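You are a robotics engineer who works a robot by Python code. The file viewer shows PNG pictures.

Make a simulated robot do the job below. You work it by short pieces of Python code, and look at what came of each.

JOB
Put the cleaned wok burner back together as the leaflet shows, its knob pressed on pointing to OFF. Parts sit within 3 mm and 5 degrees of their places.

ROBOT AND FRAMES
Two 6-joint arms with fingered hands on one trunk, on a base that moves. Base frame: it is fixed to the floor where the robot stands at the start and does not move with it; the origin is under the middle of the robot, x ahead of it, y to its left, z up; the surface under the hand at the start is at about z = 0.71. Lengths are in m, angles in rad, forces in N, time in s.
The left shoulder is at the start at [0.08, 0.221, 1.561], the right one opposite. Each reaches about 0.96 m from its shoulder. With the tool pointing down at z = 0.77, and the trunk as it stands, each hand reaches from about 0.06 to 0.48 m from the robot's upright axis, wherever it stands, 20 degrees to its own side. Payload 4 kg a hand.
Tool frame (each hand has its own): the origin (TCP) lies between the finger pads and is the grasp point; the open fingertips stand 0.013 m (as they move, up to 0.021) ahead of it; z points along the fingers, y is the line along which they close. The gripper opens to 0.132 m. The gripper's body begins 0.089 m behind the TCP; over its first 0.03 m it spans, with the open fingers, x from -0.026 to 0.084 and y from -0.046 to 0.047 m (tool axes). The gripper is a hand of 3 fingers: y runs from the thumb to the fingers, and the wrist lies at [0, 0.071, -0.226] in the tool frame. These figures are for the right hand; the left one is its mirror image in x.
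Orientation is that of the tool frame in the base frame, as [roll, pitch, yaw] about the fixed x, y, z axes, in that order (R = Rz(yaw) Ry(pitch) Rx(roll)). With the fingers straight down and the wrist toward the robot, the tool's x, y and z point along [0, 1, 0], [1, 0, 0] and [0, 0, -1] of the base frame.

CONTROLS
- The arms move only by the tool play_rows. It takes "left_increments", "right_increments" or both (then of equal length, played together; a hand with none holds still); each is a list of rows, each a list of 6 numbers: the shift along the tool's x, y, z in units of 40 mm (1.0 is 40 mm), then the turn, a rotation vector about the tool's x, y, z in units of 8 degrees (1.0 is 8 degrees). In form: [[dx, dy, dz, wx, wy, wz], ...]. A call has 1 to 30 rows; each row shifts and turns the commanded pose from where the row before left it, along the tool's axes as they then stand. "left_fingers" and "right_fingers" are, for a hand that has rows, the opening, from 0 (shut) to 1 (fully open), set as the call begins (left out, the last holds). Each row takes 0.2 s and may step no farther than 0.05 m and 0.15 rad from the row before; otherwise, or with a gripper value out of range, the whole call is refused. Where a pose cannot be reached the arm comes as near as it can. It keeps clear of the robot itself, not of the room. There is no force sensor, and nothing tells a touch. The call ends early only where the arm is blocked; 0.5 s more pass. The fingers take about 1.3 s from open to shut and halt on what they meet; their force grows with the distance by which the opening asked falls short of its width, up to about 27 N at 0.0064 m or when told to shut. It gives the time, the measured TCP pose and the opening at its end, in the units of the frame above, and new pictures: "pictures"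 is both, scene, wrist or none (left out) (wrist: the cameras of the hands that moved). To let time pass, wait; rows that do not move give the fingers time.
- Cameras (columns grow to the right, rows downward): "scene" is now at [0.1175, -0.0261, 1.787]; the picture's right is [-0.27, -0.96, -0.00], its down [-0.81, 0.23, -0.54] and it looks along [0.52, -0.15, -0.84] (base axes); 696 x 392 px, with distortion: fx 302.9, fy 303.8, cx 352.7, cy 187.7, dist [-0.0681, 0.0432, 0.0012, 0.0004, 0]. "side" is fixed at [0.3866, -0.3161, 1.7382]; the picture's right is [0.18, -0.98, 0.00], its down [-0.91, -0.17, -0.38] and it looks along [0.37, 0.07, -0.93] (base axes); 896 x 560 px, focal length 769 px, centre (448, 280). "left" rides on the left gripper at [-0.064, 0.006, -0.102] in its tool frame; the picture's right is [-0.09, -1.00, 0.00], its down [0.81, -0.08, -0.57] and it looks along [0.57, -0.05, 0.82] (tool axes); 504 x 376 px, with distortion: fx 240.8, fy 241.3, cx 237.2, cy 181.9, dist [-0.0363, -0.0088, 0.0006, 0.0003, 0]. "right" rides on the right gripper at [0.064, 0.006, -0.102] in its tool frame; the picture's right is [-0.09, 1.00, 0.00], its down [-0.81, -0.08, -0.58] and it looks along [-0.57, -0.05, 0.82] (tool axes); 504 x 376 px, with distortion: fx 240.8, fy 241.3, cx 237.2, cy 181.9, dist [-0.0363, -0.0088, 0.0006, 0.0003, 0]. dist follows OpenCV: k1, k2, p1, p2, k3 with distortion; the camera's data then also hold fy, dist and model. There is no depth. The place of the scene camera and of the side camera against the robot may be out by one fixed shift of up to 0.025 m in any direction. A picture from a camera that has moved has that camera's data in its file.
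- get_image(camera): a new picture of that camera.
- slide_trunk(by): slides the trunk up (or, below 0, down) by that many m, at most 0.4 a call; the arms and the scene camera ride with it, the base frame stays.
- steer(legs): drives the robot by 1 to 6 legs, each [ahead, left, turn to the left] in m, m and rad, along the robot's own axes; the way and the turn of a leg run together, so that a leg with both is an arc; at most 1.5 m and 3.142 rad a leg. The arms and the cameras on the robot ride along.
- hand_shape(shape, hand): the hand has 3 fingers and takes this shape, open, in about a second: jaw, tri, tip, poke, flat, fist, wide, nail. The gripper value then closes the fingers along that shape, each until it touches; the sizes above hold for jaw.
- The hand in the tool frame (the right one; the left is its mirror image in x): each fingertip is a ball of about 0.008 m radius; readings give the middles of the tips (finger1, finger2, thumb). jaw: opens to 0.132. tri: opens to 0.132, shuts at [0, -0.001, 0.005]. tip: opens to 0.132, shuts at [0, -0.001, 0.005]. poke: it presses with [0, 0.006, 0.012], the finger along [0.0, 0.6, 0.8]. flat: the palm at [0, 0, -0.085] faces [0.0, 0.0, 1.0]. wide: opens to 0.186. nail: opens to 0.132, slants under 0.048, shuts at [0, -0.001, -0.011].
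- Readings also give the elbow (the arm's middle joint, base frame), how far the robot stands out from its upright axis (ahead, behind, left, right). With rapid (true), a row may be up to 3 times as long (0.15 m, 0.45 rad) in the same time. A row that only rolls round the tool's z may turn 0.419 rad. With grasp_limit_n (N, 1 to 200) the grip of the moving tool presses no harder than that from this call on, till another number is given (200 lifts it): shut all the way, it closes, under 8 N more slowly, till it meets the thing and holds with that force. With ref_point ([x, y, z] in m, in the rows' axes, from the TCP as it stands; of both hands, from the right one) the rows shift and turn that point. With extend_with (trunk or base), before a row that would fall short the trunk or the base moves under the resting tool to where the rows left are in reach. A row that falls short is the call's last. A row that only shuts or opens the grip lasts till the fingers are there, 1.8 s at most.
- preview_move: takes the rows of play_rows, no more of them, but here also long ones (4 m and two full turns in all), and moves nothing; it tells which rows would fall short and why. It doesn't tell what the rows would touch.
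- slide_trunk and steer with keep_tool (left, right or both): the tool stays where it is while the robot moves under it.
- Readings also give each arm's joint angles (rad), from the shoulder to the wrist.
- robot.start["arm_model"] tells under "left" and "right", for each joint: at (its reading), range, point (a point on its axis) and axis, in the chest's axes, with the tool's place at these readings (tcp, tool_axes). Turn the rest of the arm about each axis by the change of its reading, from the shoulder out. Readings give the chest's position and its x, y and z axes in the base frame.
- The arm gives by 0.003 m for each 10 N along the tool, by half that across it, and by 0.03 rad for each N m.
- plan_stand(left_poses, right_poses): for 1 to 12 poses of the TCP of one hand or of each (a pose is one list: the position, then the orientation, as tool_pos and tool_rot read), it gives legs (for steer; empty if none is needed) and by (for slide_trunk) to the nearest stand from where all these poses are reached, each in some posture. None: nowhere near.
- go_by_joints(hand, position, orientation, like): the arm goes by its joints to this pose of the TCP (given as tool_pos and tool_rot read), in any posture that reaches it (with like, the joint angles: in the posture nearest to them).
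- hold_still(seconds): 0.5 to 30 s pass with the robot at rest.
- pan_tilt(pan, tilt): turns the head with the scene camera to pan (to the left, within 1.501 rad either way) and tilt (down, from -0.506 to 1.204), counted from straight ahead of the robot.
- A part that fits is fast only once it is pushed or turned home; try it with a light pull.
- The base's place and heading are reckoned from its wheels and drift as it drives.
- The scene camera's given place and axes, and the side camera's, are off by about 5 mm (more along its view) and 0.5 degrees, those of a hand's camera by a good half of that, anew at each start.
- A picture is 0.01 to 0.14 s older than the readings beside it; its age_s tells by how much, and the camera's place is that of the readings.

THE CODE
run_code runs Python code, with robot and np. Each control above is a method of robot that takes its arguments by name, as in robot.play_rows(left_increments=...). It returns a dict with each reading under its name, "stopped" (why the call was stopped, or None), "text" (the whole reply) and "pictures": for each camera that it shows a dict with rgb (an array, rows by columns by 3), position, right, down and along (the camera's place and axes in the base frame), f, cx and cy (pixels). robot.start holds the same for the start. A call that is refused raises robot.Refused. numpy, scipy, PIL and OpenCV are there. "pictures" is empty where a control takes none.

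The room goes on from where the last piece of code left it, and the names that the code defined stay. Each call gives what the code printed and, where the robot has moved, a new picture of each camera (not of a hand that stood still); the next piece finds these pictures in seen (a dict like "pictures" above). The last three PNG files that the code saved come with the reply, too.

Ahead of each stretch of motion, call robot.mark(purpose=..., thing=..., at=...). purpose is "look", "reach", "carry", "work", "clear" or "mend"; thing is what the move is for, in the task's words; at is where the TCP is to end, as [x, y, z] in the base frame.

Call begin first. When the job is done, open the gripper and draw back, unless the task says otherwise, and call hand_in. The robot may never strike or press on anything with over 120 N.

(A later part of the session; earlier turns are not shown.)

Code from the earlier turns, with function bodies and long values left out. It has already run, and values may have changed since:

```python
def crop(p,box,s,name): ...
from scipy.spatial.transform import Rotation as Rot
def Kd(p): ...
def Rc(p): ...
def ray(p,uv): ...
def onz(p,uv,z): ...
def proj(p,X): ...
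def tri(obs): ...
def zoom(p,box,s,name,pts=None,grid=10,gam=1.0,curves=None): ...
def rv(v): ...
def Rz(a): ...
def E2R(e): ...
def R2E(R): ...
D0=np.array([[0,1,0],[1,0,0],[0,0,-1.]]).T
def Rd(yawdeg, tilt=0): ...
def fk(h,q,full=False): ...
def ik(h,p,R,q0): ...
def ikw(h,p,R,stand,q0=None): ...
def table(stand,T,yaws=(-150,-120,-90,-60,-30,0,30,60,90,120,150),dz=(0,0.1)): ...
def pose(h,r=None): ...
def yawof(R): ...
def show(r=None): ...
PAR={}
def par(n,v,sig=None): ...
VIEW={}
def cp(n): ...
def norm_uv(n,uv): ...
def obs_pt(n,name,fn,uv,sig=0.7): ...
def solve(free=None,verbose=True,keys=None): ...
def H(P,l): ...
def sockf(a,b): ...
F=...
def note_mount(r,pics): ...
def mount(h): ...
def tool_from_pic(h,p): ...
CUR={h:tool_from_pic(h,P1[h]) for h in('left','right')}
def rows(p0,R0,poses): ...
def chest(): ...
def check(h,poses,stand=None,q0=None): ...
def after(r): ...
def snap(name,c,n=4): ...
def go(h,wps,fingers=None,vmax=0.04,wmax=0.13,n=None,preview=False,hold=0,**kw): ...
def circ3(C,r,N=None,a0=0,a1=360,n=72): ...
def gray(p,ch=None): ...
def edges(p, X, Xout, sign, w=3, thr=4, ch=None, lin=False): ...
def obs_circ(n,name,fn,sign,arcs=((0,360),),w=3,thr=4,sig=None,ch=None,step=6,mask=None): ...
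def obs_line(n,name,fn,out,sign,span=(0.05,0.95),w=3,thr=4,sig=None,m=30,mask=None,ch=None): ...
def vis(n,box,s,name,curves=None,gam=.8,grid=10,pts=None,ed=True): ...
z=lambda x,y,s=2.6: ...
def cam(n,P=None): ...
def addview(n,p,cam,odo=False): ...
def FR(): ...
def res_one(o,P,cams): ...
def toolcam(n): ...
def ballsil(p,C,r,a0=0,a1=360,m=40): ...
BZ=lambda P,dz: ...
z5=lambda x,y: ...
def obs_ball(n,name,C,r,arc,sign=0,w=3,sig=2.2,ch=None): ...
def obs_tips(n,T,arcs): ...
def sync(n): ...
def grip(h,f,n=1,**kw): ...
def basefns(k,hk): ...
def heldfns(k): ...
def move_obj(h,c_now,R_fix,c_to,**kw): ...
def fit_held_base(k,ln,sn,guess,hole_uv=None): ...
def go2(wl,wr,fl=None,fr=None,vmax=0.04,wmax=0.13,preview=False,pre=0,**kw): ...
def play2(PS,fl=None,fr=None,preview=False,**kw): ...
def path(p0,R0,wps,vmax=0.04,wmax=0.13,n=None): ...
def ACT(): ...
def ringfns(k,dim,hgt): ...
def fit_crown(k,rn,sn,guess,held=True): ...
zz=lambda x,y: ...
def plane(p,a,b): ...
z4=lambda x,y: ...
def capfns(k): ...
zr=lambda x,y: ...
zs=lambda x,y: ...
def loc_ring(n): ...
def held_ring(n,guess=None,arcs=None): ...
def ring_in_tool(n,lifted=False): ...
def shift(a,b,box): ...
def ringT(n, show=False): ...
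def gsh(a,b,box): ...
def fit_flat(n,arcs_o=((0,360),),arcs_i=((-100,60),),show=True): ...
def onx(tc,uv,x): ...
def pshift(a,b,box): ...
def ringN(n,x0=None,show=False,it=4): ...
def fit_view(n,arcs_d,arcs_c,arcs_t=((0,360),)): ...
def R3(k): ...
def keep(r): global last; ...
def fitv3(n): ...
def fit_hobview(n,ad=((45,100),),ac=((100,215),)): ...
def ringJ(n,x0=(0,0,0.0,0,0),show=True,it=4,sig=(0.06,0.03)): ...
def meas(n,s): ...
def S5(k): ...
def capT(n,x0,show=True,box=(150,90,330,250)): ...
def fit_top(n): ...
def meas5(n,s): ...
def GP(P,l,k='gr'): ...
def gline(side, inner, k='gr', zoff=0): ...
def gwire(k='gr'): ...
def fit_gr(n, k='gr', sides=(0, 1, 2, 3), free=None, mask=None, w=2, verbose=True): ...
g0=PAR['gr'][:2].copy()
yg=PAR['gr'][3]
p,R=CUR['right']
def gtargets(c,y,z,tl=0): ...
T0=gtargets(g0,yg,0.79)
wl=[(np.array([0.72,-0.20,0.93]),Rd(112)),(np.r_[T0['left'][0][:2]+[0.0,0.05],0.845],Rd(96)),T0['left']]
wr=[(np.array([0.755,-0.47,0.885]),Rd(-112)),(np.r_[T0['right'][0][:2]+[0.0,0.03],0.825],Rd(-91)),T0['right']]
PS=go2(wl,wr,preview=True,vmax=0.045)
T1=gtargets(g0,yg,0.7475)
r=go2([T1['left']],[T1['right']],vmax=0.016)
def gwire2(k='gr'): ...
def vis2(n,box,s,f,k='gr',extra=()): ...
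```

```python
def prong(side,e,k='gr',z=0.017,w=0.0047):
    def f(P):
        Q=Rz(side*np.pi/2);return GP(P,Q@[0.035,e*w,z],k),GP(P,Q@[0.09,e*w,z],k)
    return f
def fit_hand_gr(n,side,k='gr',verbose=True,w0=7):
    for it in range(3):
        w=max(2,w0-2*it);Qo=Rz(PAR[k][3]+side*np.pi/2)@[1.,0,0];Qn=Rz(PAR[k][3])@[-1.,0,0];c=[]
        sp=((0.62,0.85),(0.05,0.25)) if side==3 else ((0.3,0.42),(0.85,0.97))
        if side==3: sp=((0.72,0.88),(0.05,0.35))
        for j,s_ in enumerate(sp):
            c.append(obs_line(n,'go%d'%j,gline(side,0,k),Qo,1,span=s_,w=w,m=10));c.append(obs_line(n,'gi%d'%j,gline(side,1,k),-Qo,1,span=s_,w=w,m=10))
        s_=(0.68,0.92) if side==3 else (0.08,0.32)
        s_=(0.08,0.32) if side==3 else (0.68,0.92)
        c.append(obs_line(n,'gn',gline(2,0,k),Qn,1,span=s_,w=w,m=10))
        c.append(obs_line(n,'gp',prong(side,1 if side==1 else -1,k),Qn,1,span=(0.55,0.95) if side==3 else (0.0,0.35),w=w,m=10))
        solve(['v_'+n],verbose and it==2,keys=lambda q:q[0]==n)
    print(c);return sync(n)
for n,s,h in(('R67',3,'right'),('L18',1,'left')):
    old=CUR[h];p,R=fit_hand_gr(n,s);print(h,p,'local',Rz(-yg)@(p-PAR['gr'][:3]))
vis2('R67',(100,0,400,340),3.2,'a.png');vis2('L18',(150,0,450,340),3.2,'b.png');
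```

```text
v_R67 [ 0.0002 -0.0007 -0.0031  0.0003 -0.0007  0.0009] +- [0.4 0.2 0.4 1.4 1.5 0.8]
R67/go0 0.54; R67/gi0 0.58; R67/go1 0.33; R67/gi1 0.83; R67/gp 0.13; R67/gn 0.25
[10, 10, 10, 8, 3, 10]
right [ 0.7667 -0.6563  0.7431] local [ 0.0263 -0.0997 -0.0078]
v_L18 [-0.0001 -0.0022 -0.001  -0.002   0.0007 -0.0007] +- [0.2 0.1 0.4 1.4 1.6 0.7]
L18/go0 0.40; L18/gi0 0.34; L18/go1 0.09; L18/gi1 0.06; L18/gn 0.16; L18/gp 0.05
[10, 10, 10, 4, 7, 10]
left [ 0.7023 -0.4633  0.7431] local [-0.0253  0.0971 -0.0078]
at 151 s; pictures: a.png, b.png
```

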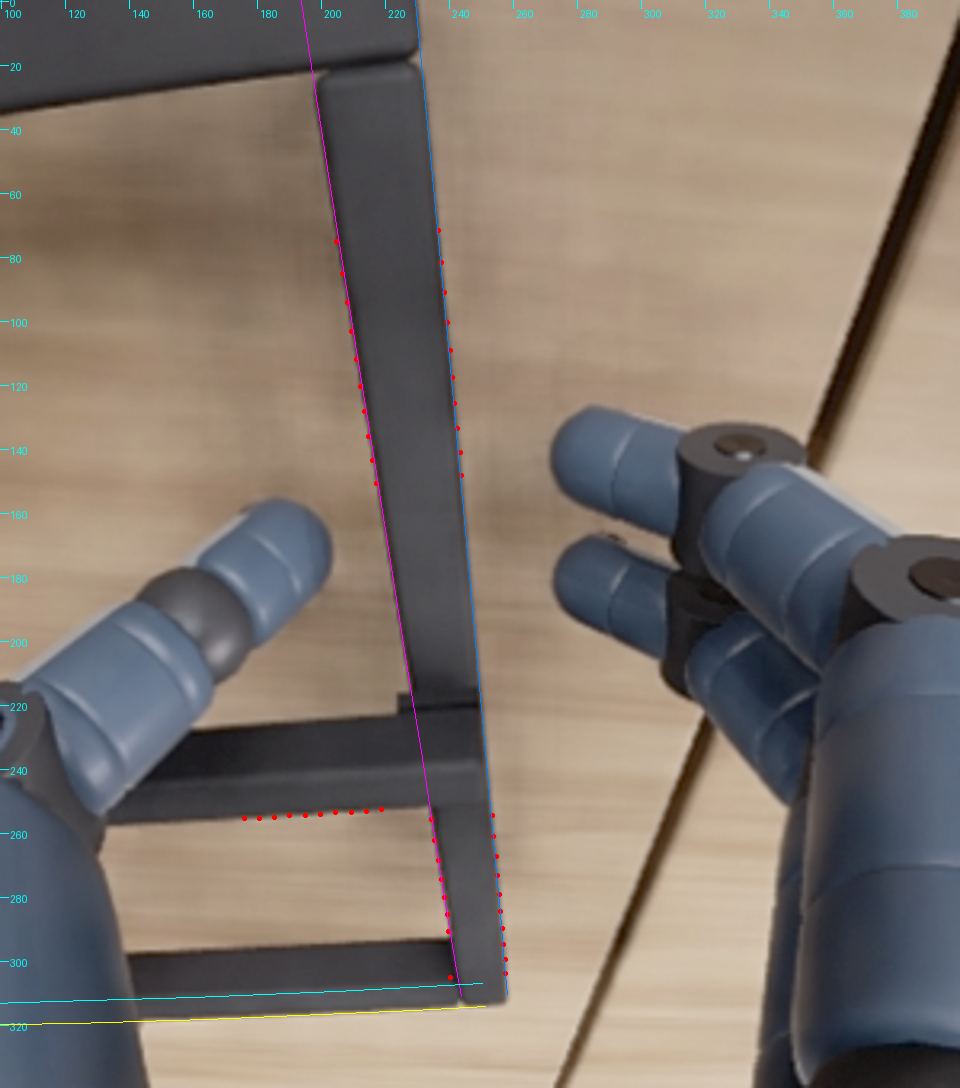

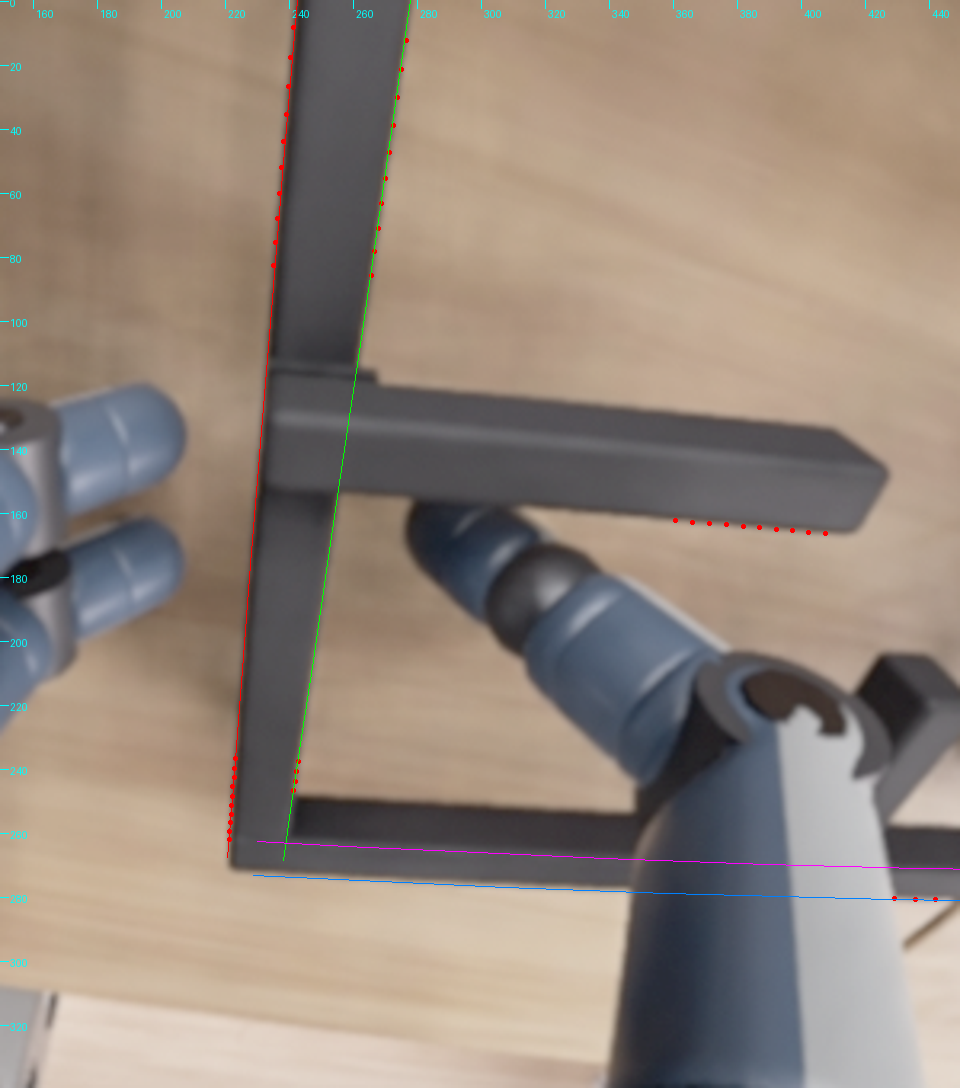

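```python
W={h:[(CUR[h][0]+[0,0.0012,0.004],CUR[h][1])] for h in('left','right')}
r=go2(W['left'],W['right'],vmax=0.016)
r=after(robot.play_rows(left_increments=[[0.]*6],right_increments=[[0.]*6],left_fingers=0,right_fingers=0,grasp_limit_n=24,pictures='wrist'))
for h in('left','right'): print(h,r[h+'_grip_width'],r[h+'_fingertips'],CUR[h][0])
snap('R68','right');snap('L19','left');snap('sd35','side',4)
print('grate shift px',pshift('sd34','sd35',(660,370,770,460)))
for n,s,h in(('R68',3,'right'),('L19',1,'left')):
    p,R=fit_hand_gr(n,s);print(h,p,'local',Rz(-yg)@(p-PAR['gr'][:3]))
vis2('R68',(100,0,400,340),3.2,'a.png');vis2('L19',(150,0,450,340),3.2,'b.png');
```

```text
left t 151.3 at [ 0.7028 -0.4617  0.7505] yaw 93.51 z [ 0.0015 -0.0025 -1.    ] err mm [0.6 0.4 3.4] w 0.0344
right t 151.3 at [ 0.768  -0.6567  0.7508] yaw -86.24 z [ 0.0036 -0.0012 -1.    ] err mm [ 1.3 -1.6  3.7] w 0.0373
left 0.0083 [[-0.0122, 0.0117, 0.0044], [0.0119, 0.0112, 0.0042], [-0.0003, -0.011, 0.0025]] [ 0.7025 -0.4604  0.7497]
right 0.0114 [[0.0117, 0.0099, 0.0051], [-0.0119, 0.009, 0.0037], [-0.0003, -0.0126, 0.0034]] [ 0.7662 -0.6555  0.7494]
grate shift px [-0.9   0.13  0.97]
v_R68 [ 0.0011 -0.0006 -0.0031  0.0015 -0.0002  0.0012] +- [0.4 0.2 0.4 1.4 1.4 0.8]
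R68/go0 0.47; R68/gi0 0.52; R68/go1 0.31; R68/gi1 0.85; R68/gn 0.26; R68/gp 0.15
[8, 10, 10, 8, 5, 10]
right [ 0.7673 -0.656   0.7463] local [ 0.0268 -0.0995 -0.0046]
v_L19 [-0.0005 -0.0019 -0.0021 -0.0004 -0.0003  0.0023] +- [0.2 0.1 0.4 1.5 1.6 0.8]
L19/go0 0.42; L19/gi0 0.45; L19/go1 0.13; L19/gi1 0.04; L19/gn 0.97; L19/gp 0.07
[10, 10, 10, 4, 10, 10]
left [ 0.7021 -0.4625  0.7475] local [-0.0254  0.0979 -0.0034]
at 154 s; pictures: scene, right, left, side, a.png, b.png
```

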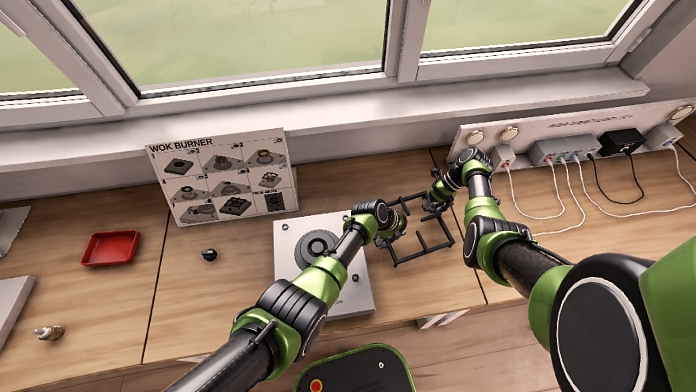

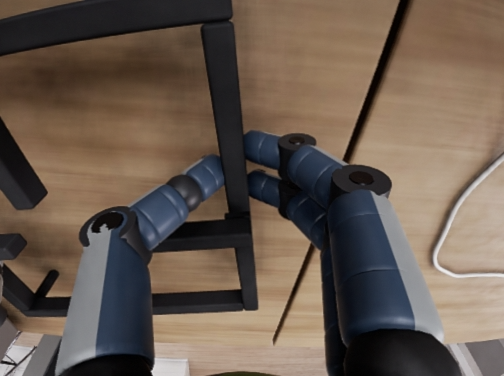

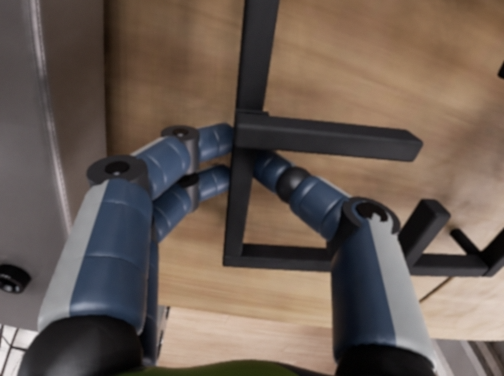

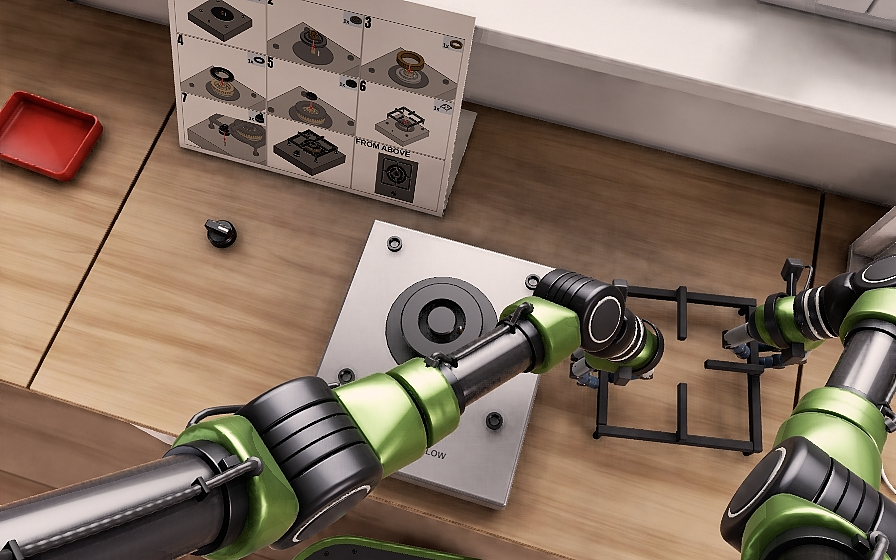

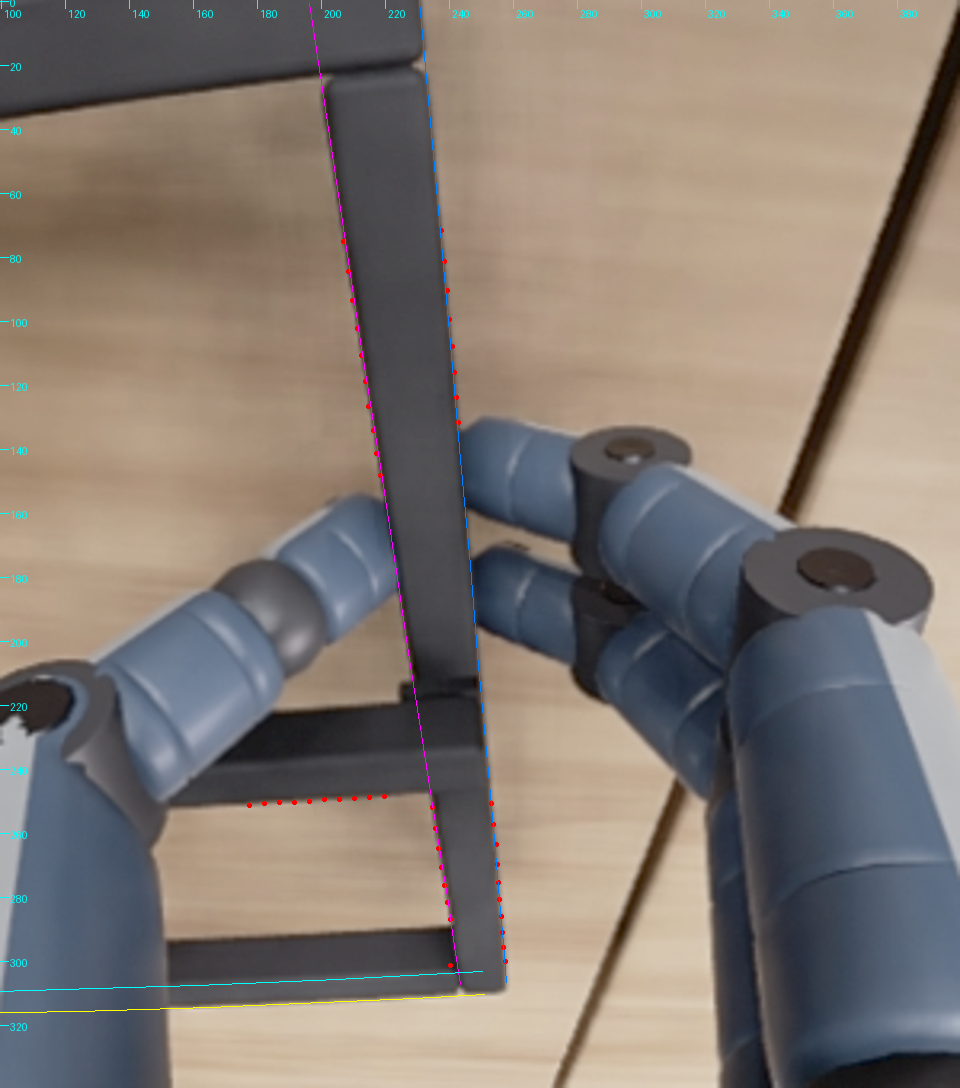

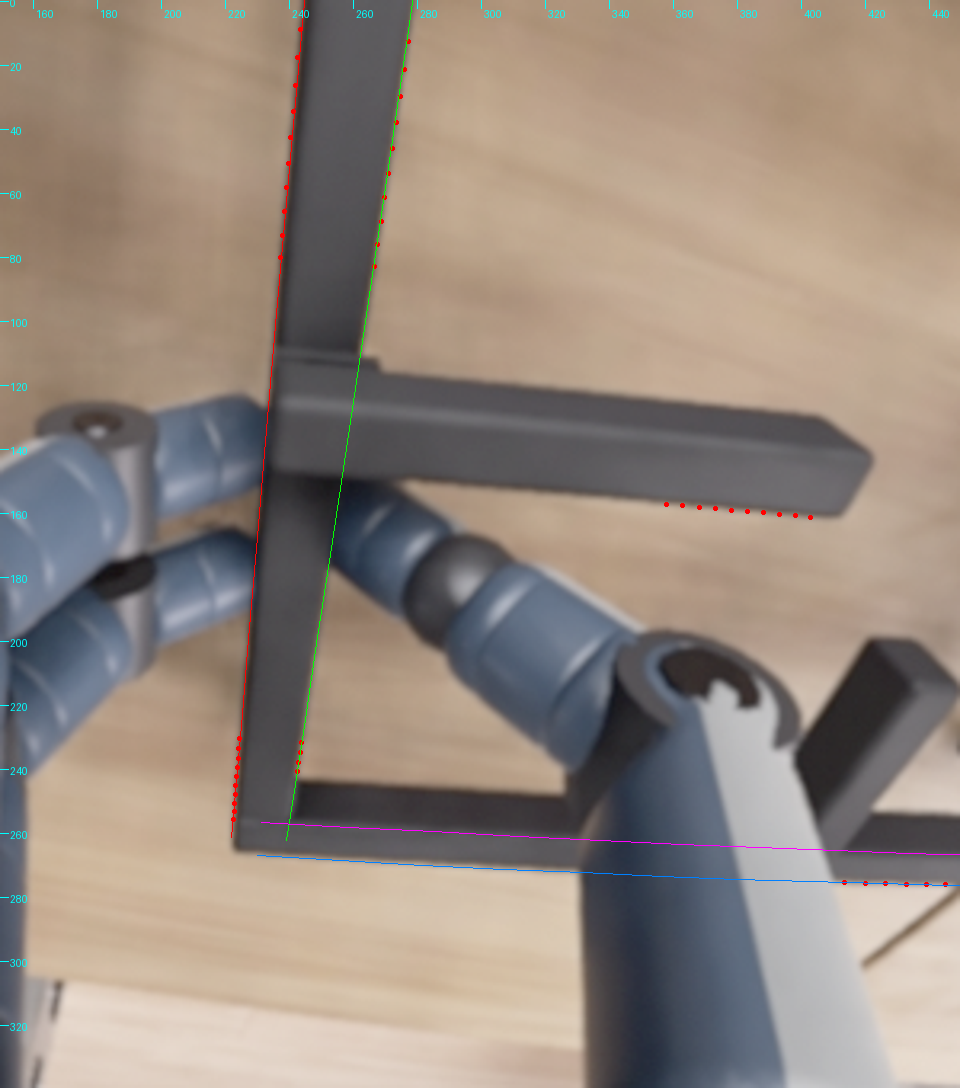

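```python
S4={k:F[k](PAR) for k in('sFL','sFR','sNL','sNR')};print(S4)
sc4=np.mean(list(S4.values()),0)
yh=float(np.mean([np.arctan2(*(S4[a]-S4[b])[[1,0]]) for a,b in(('sFL','sNL'),('sFR','sNR'))]));print(sc4,yh)
def carry_gr(G0,wps,vmax=0.03,n=None,**kw):
    # G0=(c,R) of the pan support now; wps: its waypoints; both hands ride rigidly
    c0,R0=G0;ps=path(c0,R0@D0,[(c,R@D0) for c,R in wps],vmax,0.05,n)
    PS={h:[(c+(R@D0.T)@R0.T@(CUR[h][0]-c0),(R@D0.T)@R0.T@CUR[h][1]) for c,R in ps] for h in('left','right')}
    return play2(PS,**kw),ps
c0=PAR['gr'][:3]+[0,0.0012,0]
for h in('left','right'): CUR[h]=(CUR[h][0]+[0,0.0012,0],CUR[h][1])
wp=[(c0+[0,0.002,0.035],Rz(yg)),(c0+[0,0.025,0.078],Rz(yg-0.005)),(c0+[-0.003,0.09,0.094],Rz(yg-0.04)),(np.r_[sc4[:2]+[0.001,-0.04],c0[2]+0.092],Rz(yh+0.015)),(np.r_[sc4[:2],c0[2]+0.078],Rz(yh))]
_,ps=carry_gr((c0,Rz(yg)),wp,preview=True);print(np.array([q[0]-c0 for q in ps]))
```

```text
{'sFL': array([ 0.8288, -0.1559,  0.7716]), 'sFR': array([ 0.8062, -0.3512,  0.7716]), 'sNL': array([ 0.6336, -0.1334,  0.7716]), 'sNR': array([ 0.611 , -0.3286,  0.7716])}
[ 0.7199 -0.2423  0.7716] -0.11497076427821559
left 15 ([0.65, 0.82, 0.81, 0.79, 0.81, 0.79, 0.74, 0.68, 0.63, 0.57, 0.52, 0.46, 0.41, 0.39, 0.39], array([-0.1394,  0.0592,  0.    ,  1.5883,  0.6973, -1.6211,  1.6369]))
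right 15 ([0.34, 0.25, 0.17, 0.12, 0.11, 0.13, 0.16, 0.2, 0.24, 0.29, 0.34, 0.39, 0.45, 0.5, 0.52], array([-0.1045,  0.0857,  0.    ,  1.5518,  0.6823, -1.4825,  1.7846]))
every row is in reach
left fingertips at the last pose, as now bent (base frame): [[0.719, -0.132, 0.822], [0.695, -0.13, 0.822], [0.704, -0.153, 0.824]]
right fingertips at the last pose, as now bent (base frame): [[0.744, -0.355, 0.824], [0.72, -0.352, 0.825], [0.735, -0.33, 0.826]]
[[ 0.      0.0002  0.01  ]
 [ 0.      0.0019  0.0343]
 [ 0.      0.011   0.0612]
 [-0.0001  0.0308  0.0811]
 [-0.0013  0.0579  0.0901]
 [-0.0028  0.0862  0.0939]
 [-0.0043  0.1148  0.094 ]
 [-0.006   0.1433  0.0939]
 [-0.0078  0.1719  0.0937]
 [-0.0095  0.2005  0.0934]
 [-0.0111  0.229   0.093 ]
 [-0.0124  0.2576  0.0924]
 [-0.0134  0.286   0.0902]
 [-0.0139  0.3072  0.0815]
 [-0.0141  0.315   0.078 ]]
at 154 s; pictures: scene, side
```

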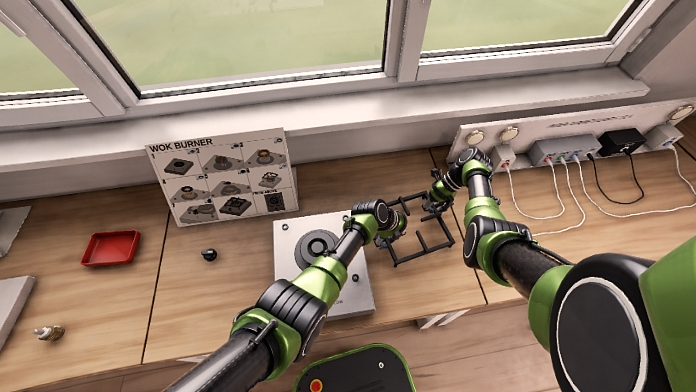

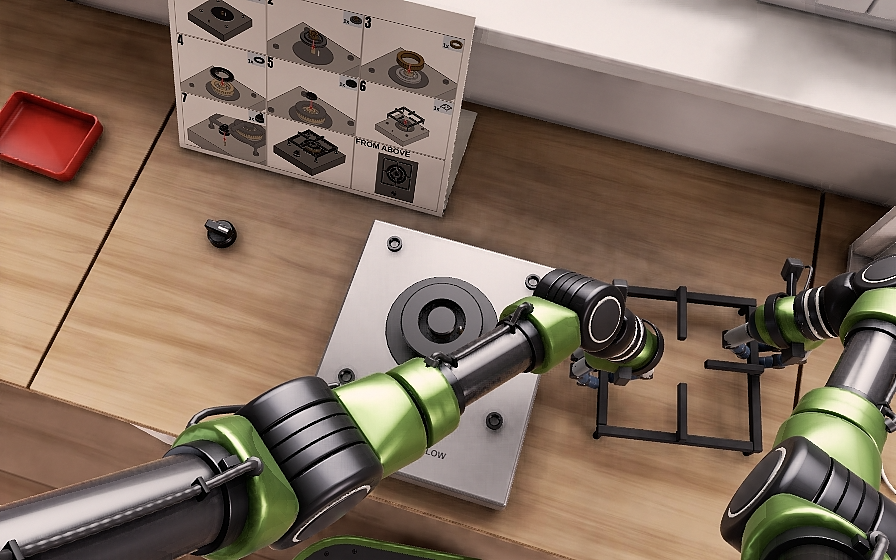

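```python
robot.mark(purpose='carry',thing='pan support',at=[0.734,-0.343,0.806])
REL={h:(Rz(yg).T@(CUR[h][0]-c0),Rz(yg).T@CUR[h][1]) for h in('left','right')}
def gmove(G0,wps,vmax=0.03,n=None,**kw):
    # rows from the intended poses, so that reading noise does not strain the two grips
    c0,R0=G0
    for h in REL: CUR[h]=(c0+R0@REL[h][0],R0@REL[h][1])
    return carry_gr(G0,wps,vmax,n,**kw)
G=(c0+[0,0.002,0.032],Rz(yg))
r,ps=gmove((c0,Rz(yg)),[G],n=3)
snap('R69','right');snap('L20','left')
print(pshift('R68','R69',(150,215,260,255)),pshift('R68','R69',(190,8,240,40)),pshift('R68','R69',(160,285,262,315)),pshift('L19','L20',(230,100,420,165)),pshift('L19','L20',(215,235,320,275)))
for h in('left','right'): print(r[h+'_fingertips'])
```

```text
left t 155.0 at [ 0.7029 -0.4597  0.7806] yaw 93.50 z [-0.0021  0.0008 -1.    ] err mm [ 0.7 -0.4  1.1] w 0.0082
right t 155.0 at [ 0.7652 -0.6526  0.7839] yaw -86.32 z [ 0.0046 -0.0021 -1.    ] err mm [-2.1  0.2  5.6] w 0.0114
[-0.19 -0.79  0.97] [ 1.08 -0.22  0.98] [-0.65 -1.75  0.95] [-0.32  1.58  0.97] [-1.24 -0.07  0.97]
[[-0.0122, 0.0117, 0.0044], [0.0121, 0.0112, 0.0049], [-0.0003, -0.011, 0.0025]]
[[0.0117, 0.0099, 0.0051], [-0.0119, 0.009, 0.0037], [-0.0003, -0.0126, 0.0034]]
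at 155 s; pictures: scene, right, left, side
```

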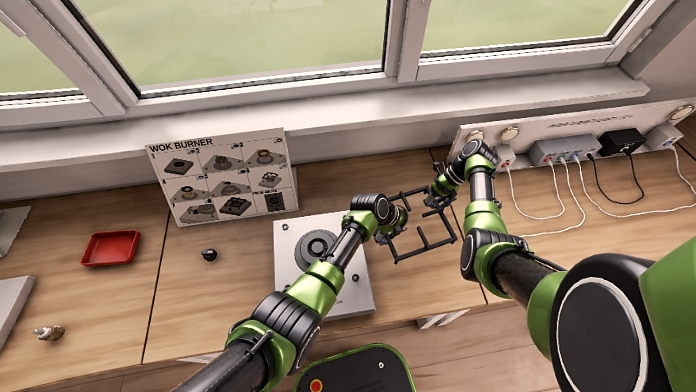

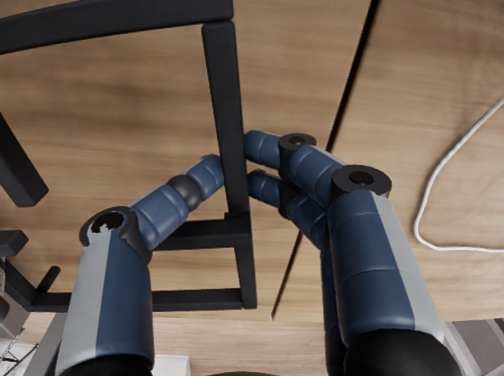

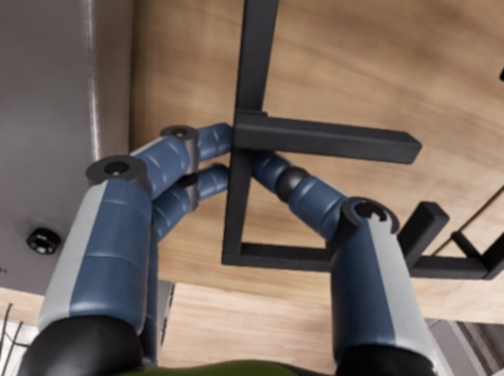

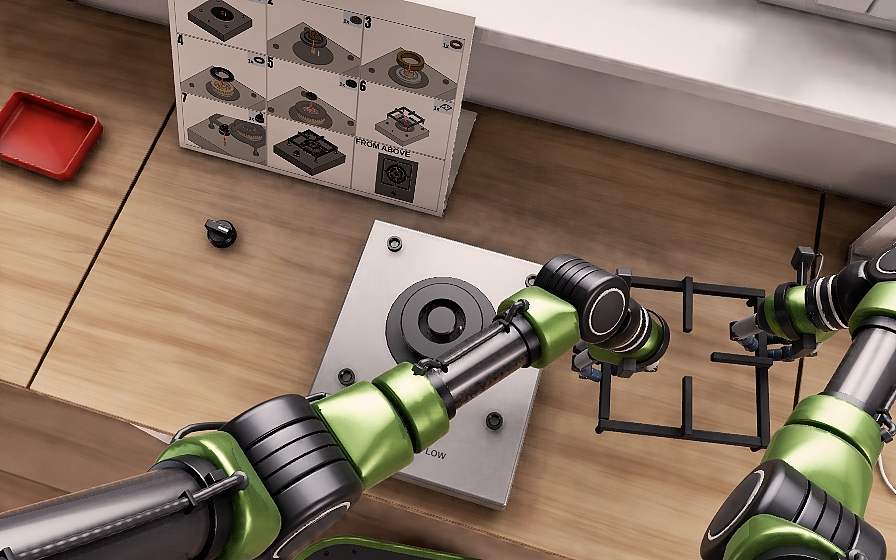

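```python
r,ps=gmove(G,wp[1:],vmax=0.03);G=wp[-1]
snap('R70','right');snap('L21','left');snap('sd36','side',8);snap('sc6','scene',6)
print(pshift('R69','R70',(150,215,260,255)),pshift('L20','L21',(230,100,420,165)))
par('g2',np.r_[G[0],yh,0,0],[0.01,0.01,0.002,0.05,0.01,0.01])
zoom(VIEW['sd36']['p'],(310,190,580,460),4.6,'a.png',gam=.7,grid=20,curves=[proj(cp('sd36'),c) for c in gwire('g2')]);
```

```text
left t 158.4 at [ 0.7069 -0.1401  0.8276] yaw 83.16 z [-0.0022 -0.0003 -1.    ] err mm [1.  2.1 2.1] w 0.008
right t 158.4 at [ 0.7327 -0.3435  0.8296] yaw -96.54 z [ 0.0041 -0.0023 -1.    ] err mm [-2.4  0.7  5.3] w 0.0114
[ 1.59 -1.02  0.84] (np.int64(8), np.int64(8))
at 158 s; pictures: scene, right, left, side, a.png
```

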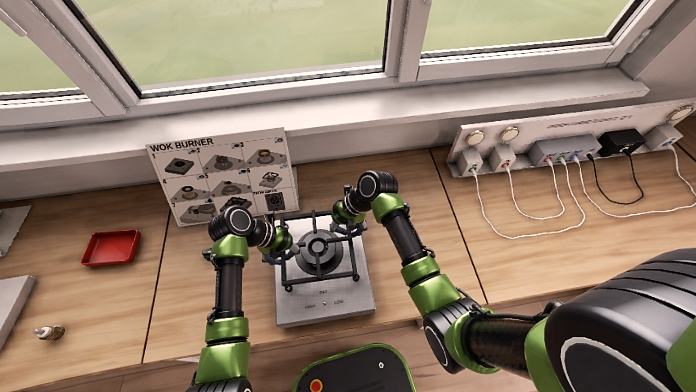

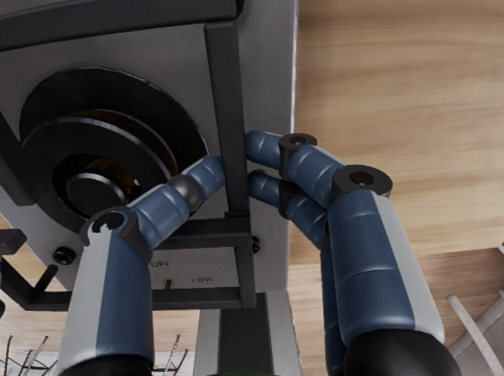

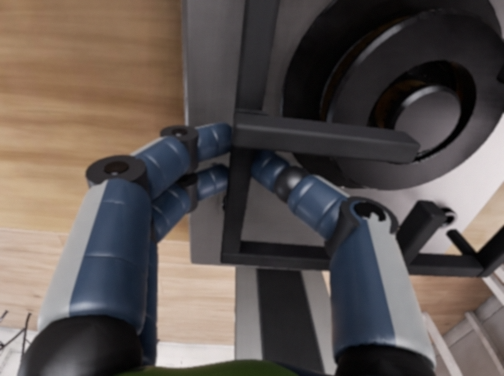

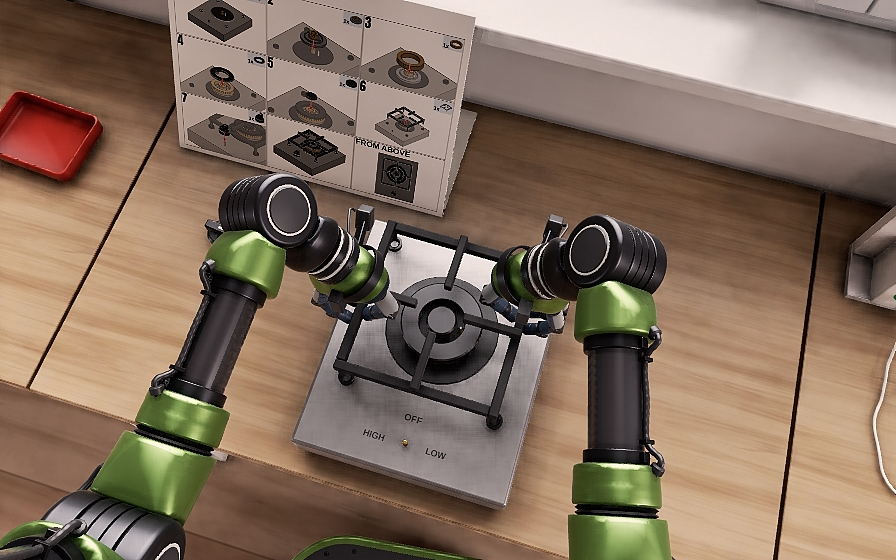

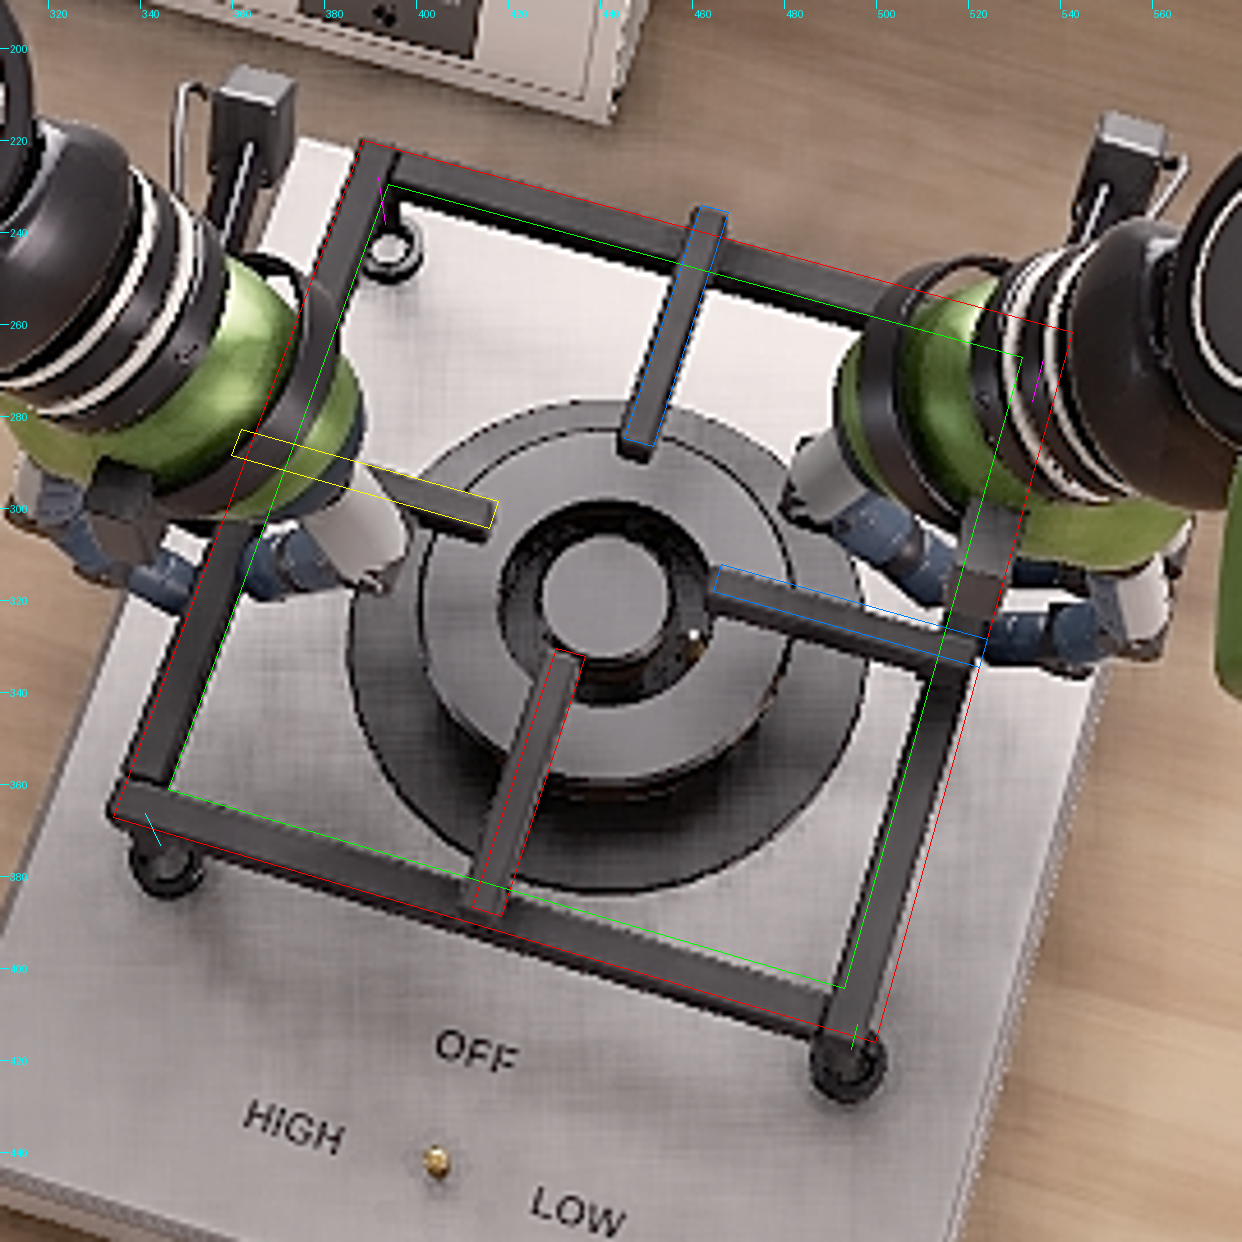

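```python
def fit_g2(n,z,roll=0):
    par('g2',np.r_[PAR['g2'][:2],z,PAR['g2'][3],roll,0],[0.01,0.01,0.001,0.05,0.006,0.008]);k='g2'
    SP={0:((0.25,0.42),(0.6,0.9)),1:((0.03,0.16),(0.75,0.92)),2:((0.12,0.3),(0.68,0.88)),3:((0.08,0.35),)}
    for it in range(3):
        c=[]
        for s in range(4):
            out=Rz(PAR[k][3]+s*np.pi/2)@[1.,0,0];p=cp(n)
            for inner in(0,1):
                A,B=gline(s,inner,k)(PAR);o=-out if inner else out
                facing=(p['position']-(A+B)/2)@o>0
                sps=SP[s] if s!=1 else ((0.07,0.18),(0.78,0.92))
                for j,sp in enumerate(sps):
                    if s==1 and ((inner and j==0) ): continue
                    c.append(obs_line(n,'g%d%d%d'%(s,inner,j),gline(s,inner,k,-0.012 if facing else 0),o,1,span=sp,w=2+(it==0),thr=6,m=8))
        solve([k],it==2,keys=lambda q:q[0]==n and q[1][0]=='g')
    ft=GP(PAR,[[.0982,.0982,-.041],[.0982,-.0982,-.041],[-.0982,.0982,-.041],[-.0982,-.0982,-.041]],k)
    print('feet-sockets mm',np.round((ft-np.array([S4[q] for q in('sFL','sFR','sNL','sNR')]))*1000,1).tolist(),'yaw err deg',np.degrees(PAR[k][3]-yh))
    return ft
ft=fit_g2('sd36',0.830,-0.008)
vis('sd36',(310,190,580,460),4.6,'a.png',gam=.7,grid=20,curves=gwire('g2'))
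ex=lambda:[circ3(np.r_[S4[q][:2],0.7757],0.011,n=24) for q in S4]+[circ3(f,0.0045,n=24) for f in ft]+[np.array([f,f-[0,0,0.015]]) for f in ft]
vis2('R70',(10,215,130,320),9,'b.png','g2',ex());vis2('L21',(400,180,504,290),9,'c.png','g2',ex());
```

```text
g2 [ 0.7188 -0.2404  0.8302 -0.1287 -0.0097 -0.0154] +- [0.2 0.1 0.7 1.4 4.2 2.9]
sd36/g000 0.22; sd36/g001 0.17; sd36/g010 0.24; sd36/g011 0.25; sd36/g100 0.06; sd36/g101 0.08; sd36/g111 0.07; sd36/g200 0.08; sd36/g201 0.09; sd36/g210 0.18; sd36/g211 0.10; sd36/g300 0.20; sd36/g310 0.24
feet-sockets mm [[0.6, -0.2, 18.2], [-2.1, 0.3, 20.1], [1.1, 2.4, 15.2], [-1.6, 2.9, 17.1]] yaw err deg -0.7881535210932494
at 158 s; pictures: a.png, b.png, c.png
```

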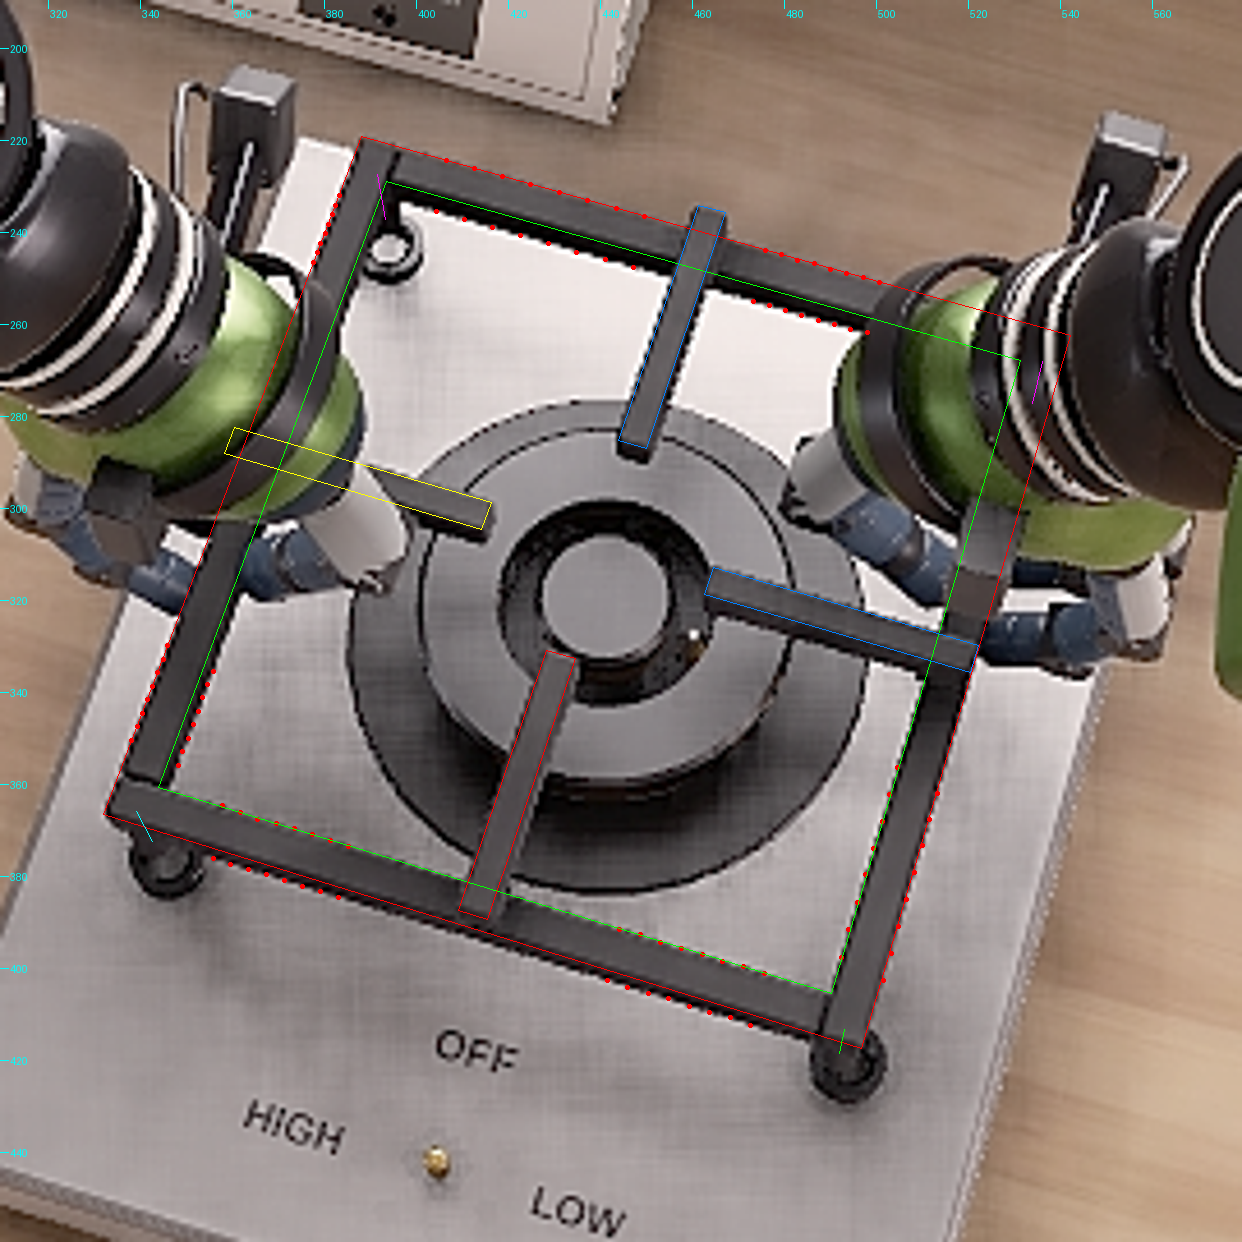

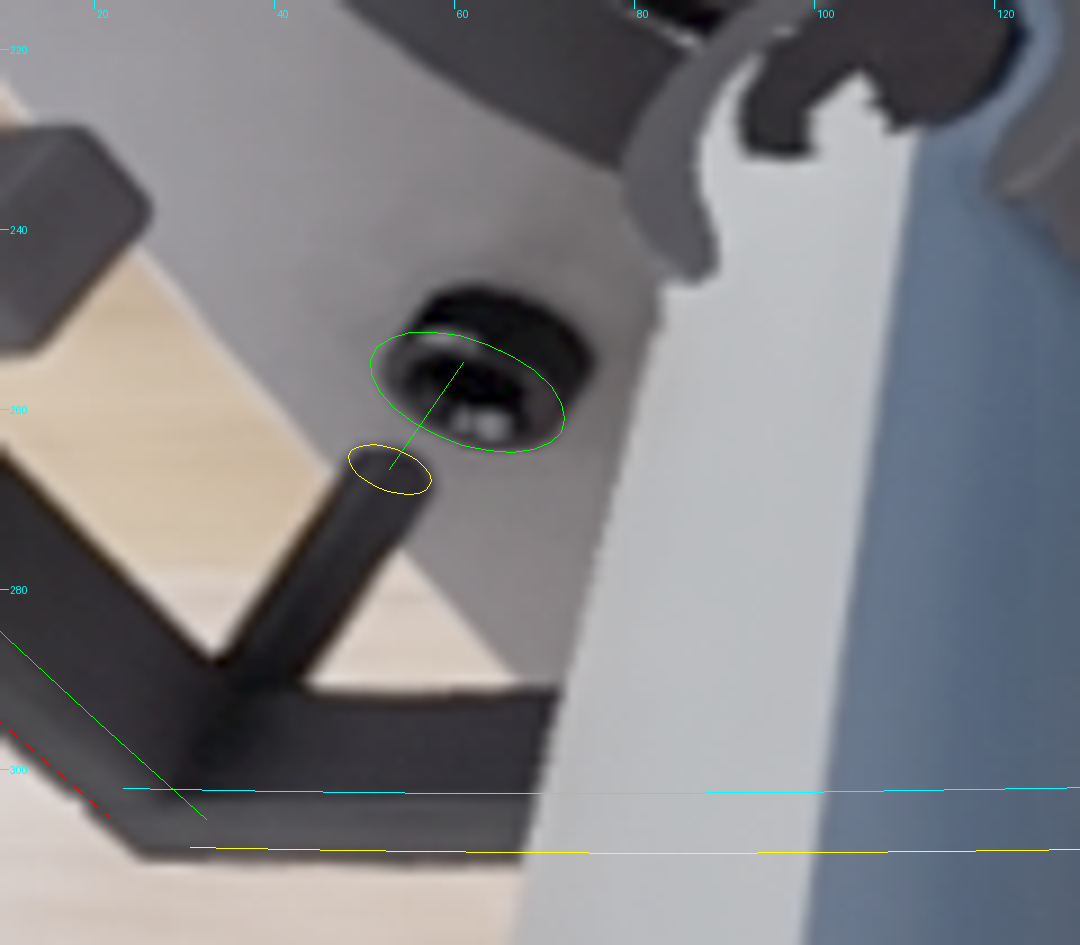

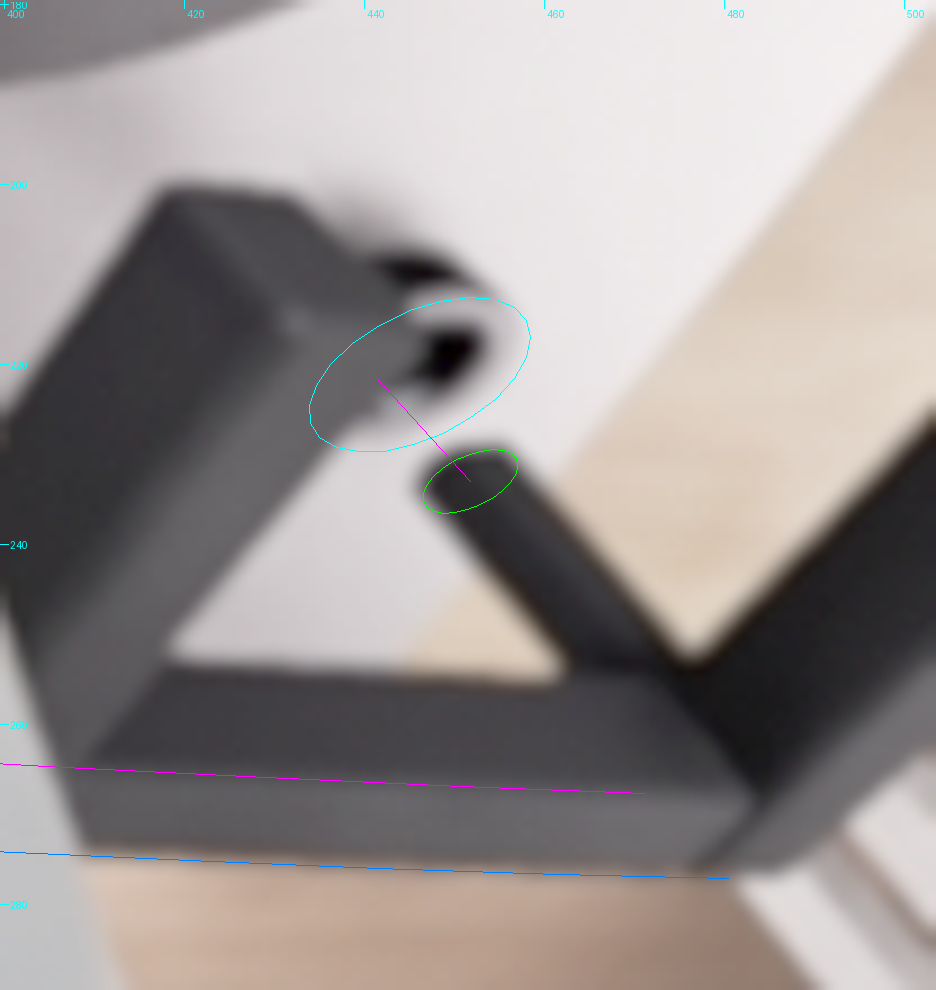

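```python
def gfix(G,zt,gain=1.0):
    x=PAR['g2'];Rm=Rz(x[3])@rv([x[4],x[5],0]);dR=rv(gain*Rot.from_matrix(Rz(yh)@Rm.T).as_rotvec())
    d=np.r_[gain*(sc4[:2]-x[:2]),zt-x[2]];return (G[0]+d,dR@G[1])
G2_=gfix(G,0.8215,0.9)
r,ps=gmove(G,[G2_],n=3);G=G2_
snap('R71','right');snap('L22','left');snap('sd37','side',8)
PAR['g2'][:2]=sc4[:2];PAR['g2'][3]=yh
zg=0.7509+(CUR['left'][0][2]+CUR['right'][0][2])/2-0.7496;print(zg)
ft=fit_g2('sd37',zg,0)
vis2('R71',(10,215,130,320),9,'b.png','g2',ex());vis2('L22',(400,180,504,290),9,'c.png','g2',ex());
```

```text
left t 159.4 at [ 0.7061 -0.1419  0.8201] yaw 83.71 z [-0.0114  0.0019 -0.9999] err mm [0.5 2.  2.1] w 0.0075
right t 159.4 at [ 0.7358 -0.3444  0.8191] yaw -95.90 z [-0.0017  0.0067 -1.    ] err mm [-1.5  1.2  4.7] w 0.0114
0.8209185212153138
g2 [ 0.7201 -0.242   0.8215 -0.1118  0.0003 -0.0107] +- [0.2 0.1 0.7 1.4 4.2 2.9]
sd37/g000 0.20; sd37/g001 0.18; sd37/g010 0.24; sd37/g011 0.21; sd37/g100 0.06; sd37/g101 0.11; sd37/g111 0.12; sd37/g200 0.11; sd37/g201 0.08; sd37/g210 0.13; sd37/g211 0.09; sd37/g300 0.26; sd37/g310 0.23
feet-sockets mm [[0.3, 0.5, 10.0], [1.0, 0.6, 10.0], [0.4, -0.2, 7.9], [1.0, -0.1, 7.9]] yaw err deg 0.18442337042308013
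at 159 s; pictures: scene, right, left, side, b.png, c.png
```

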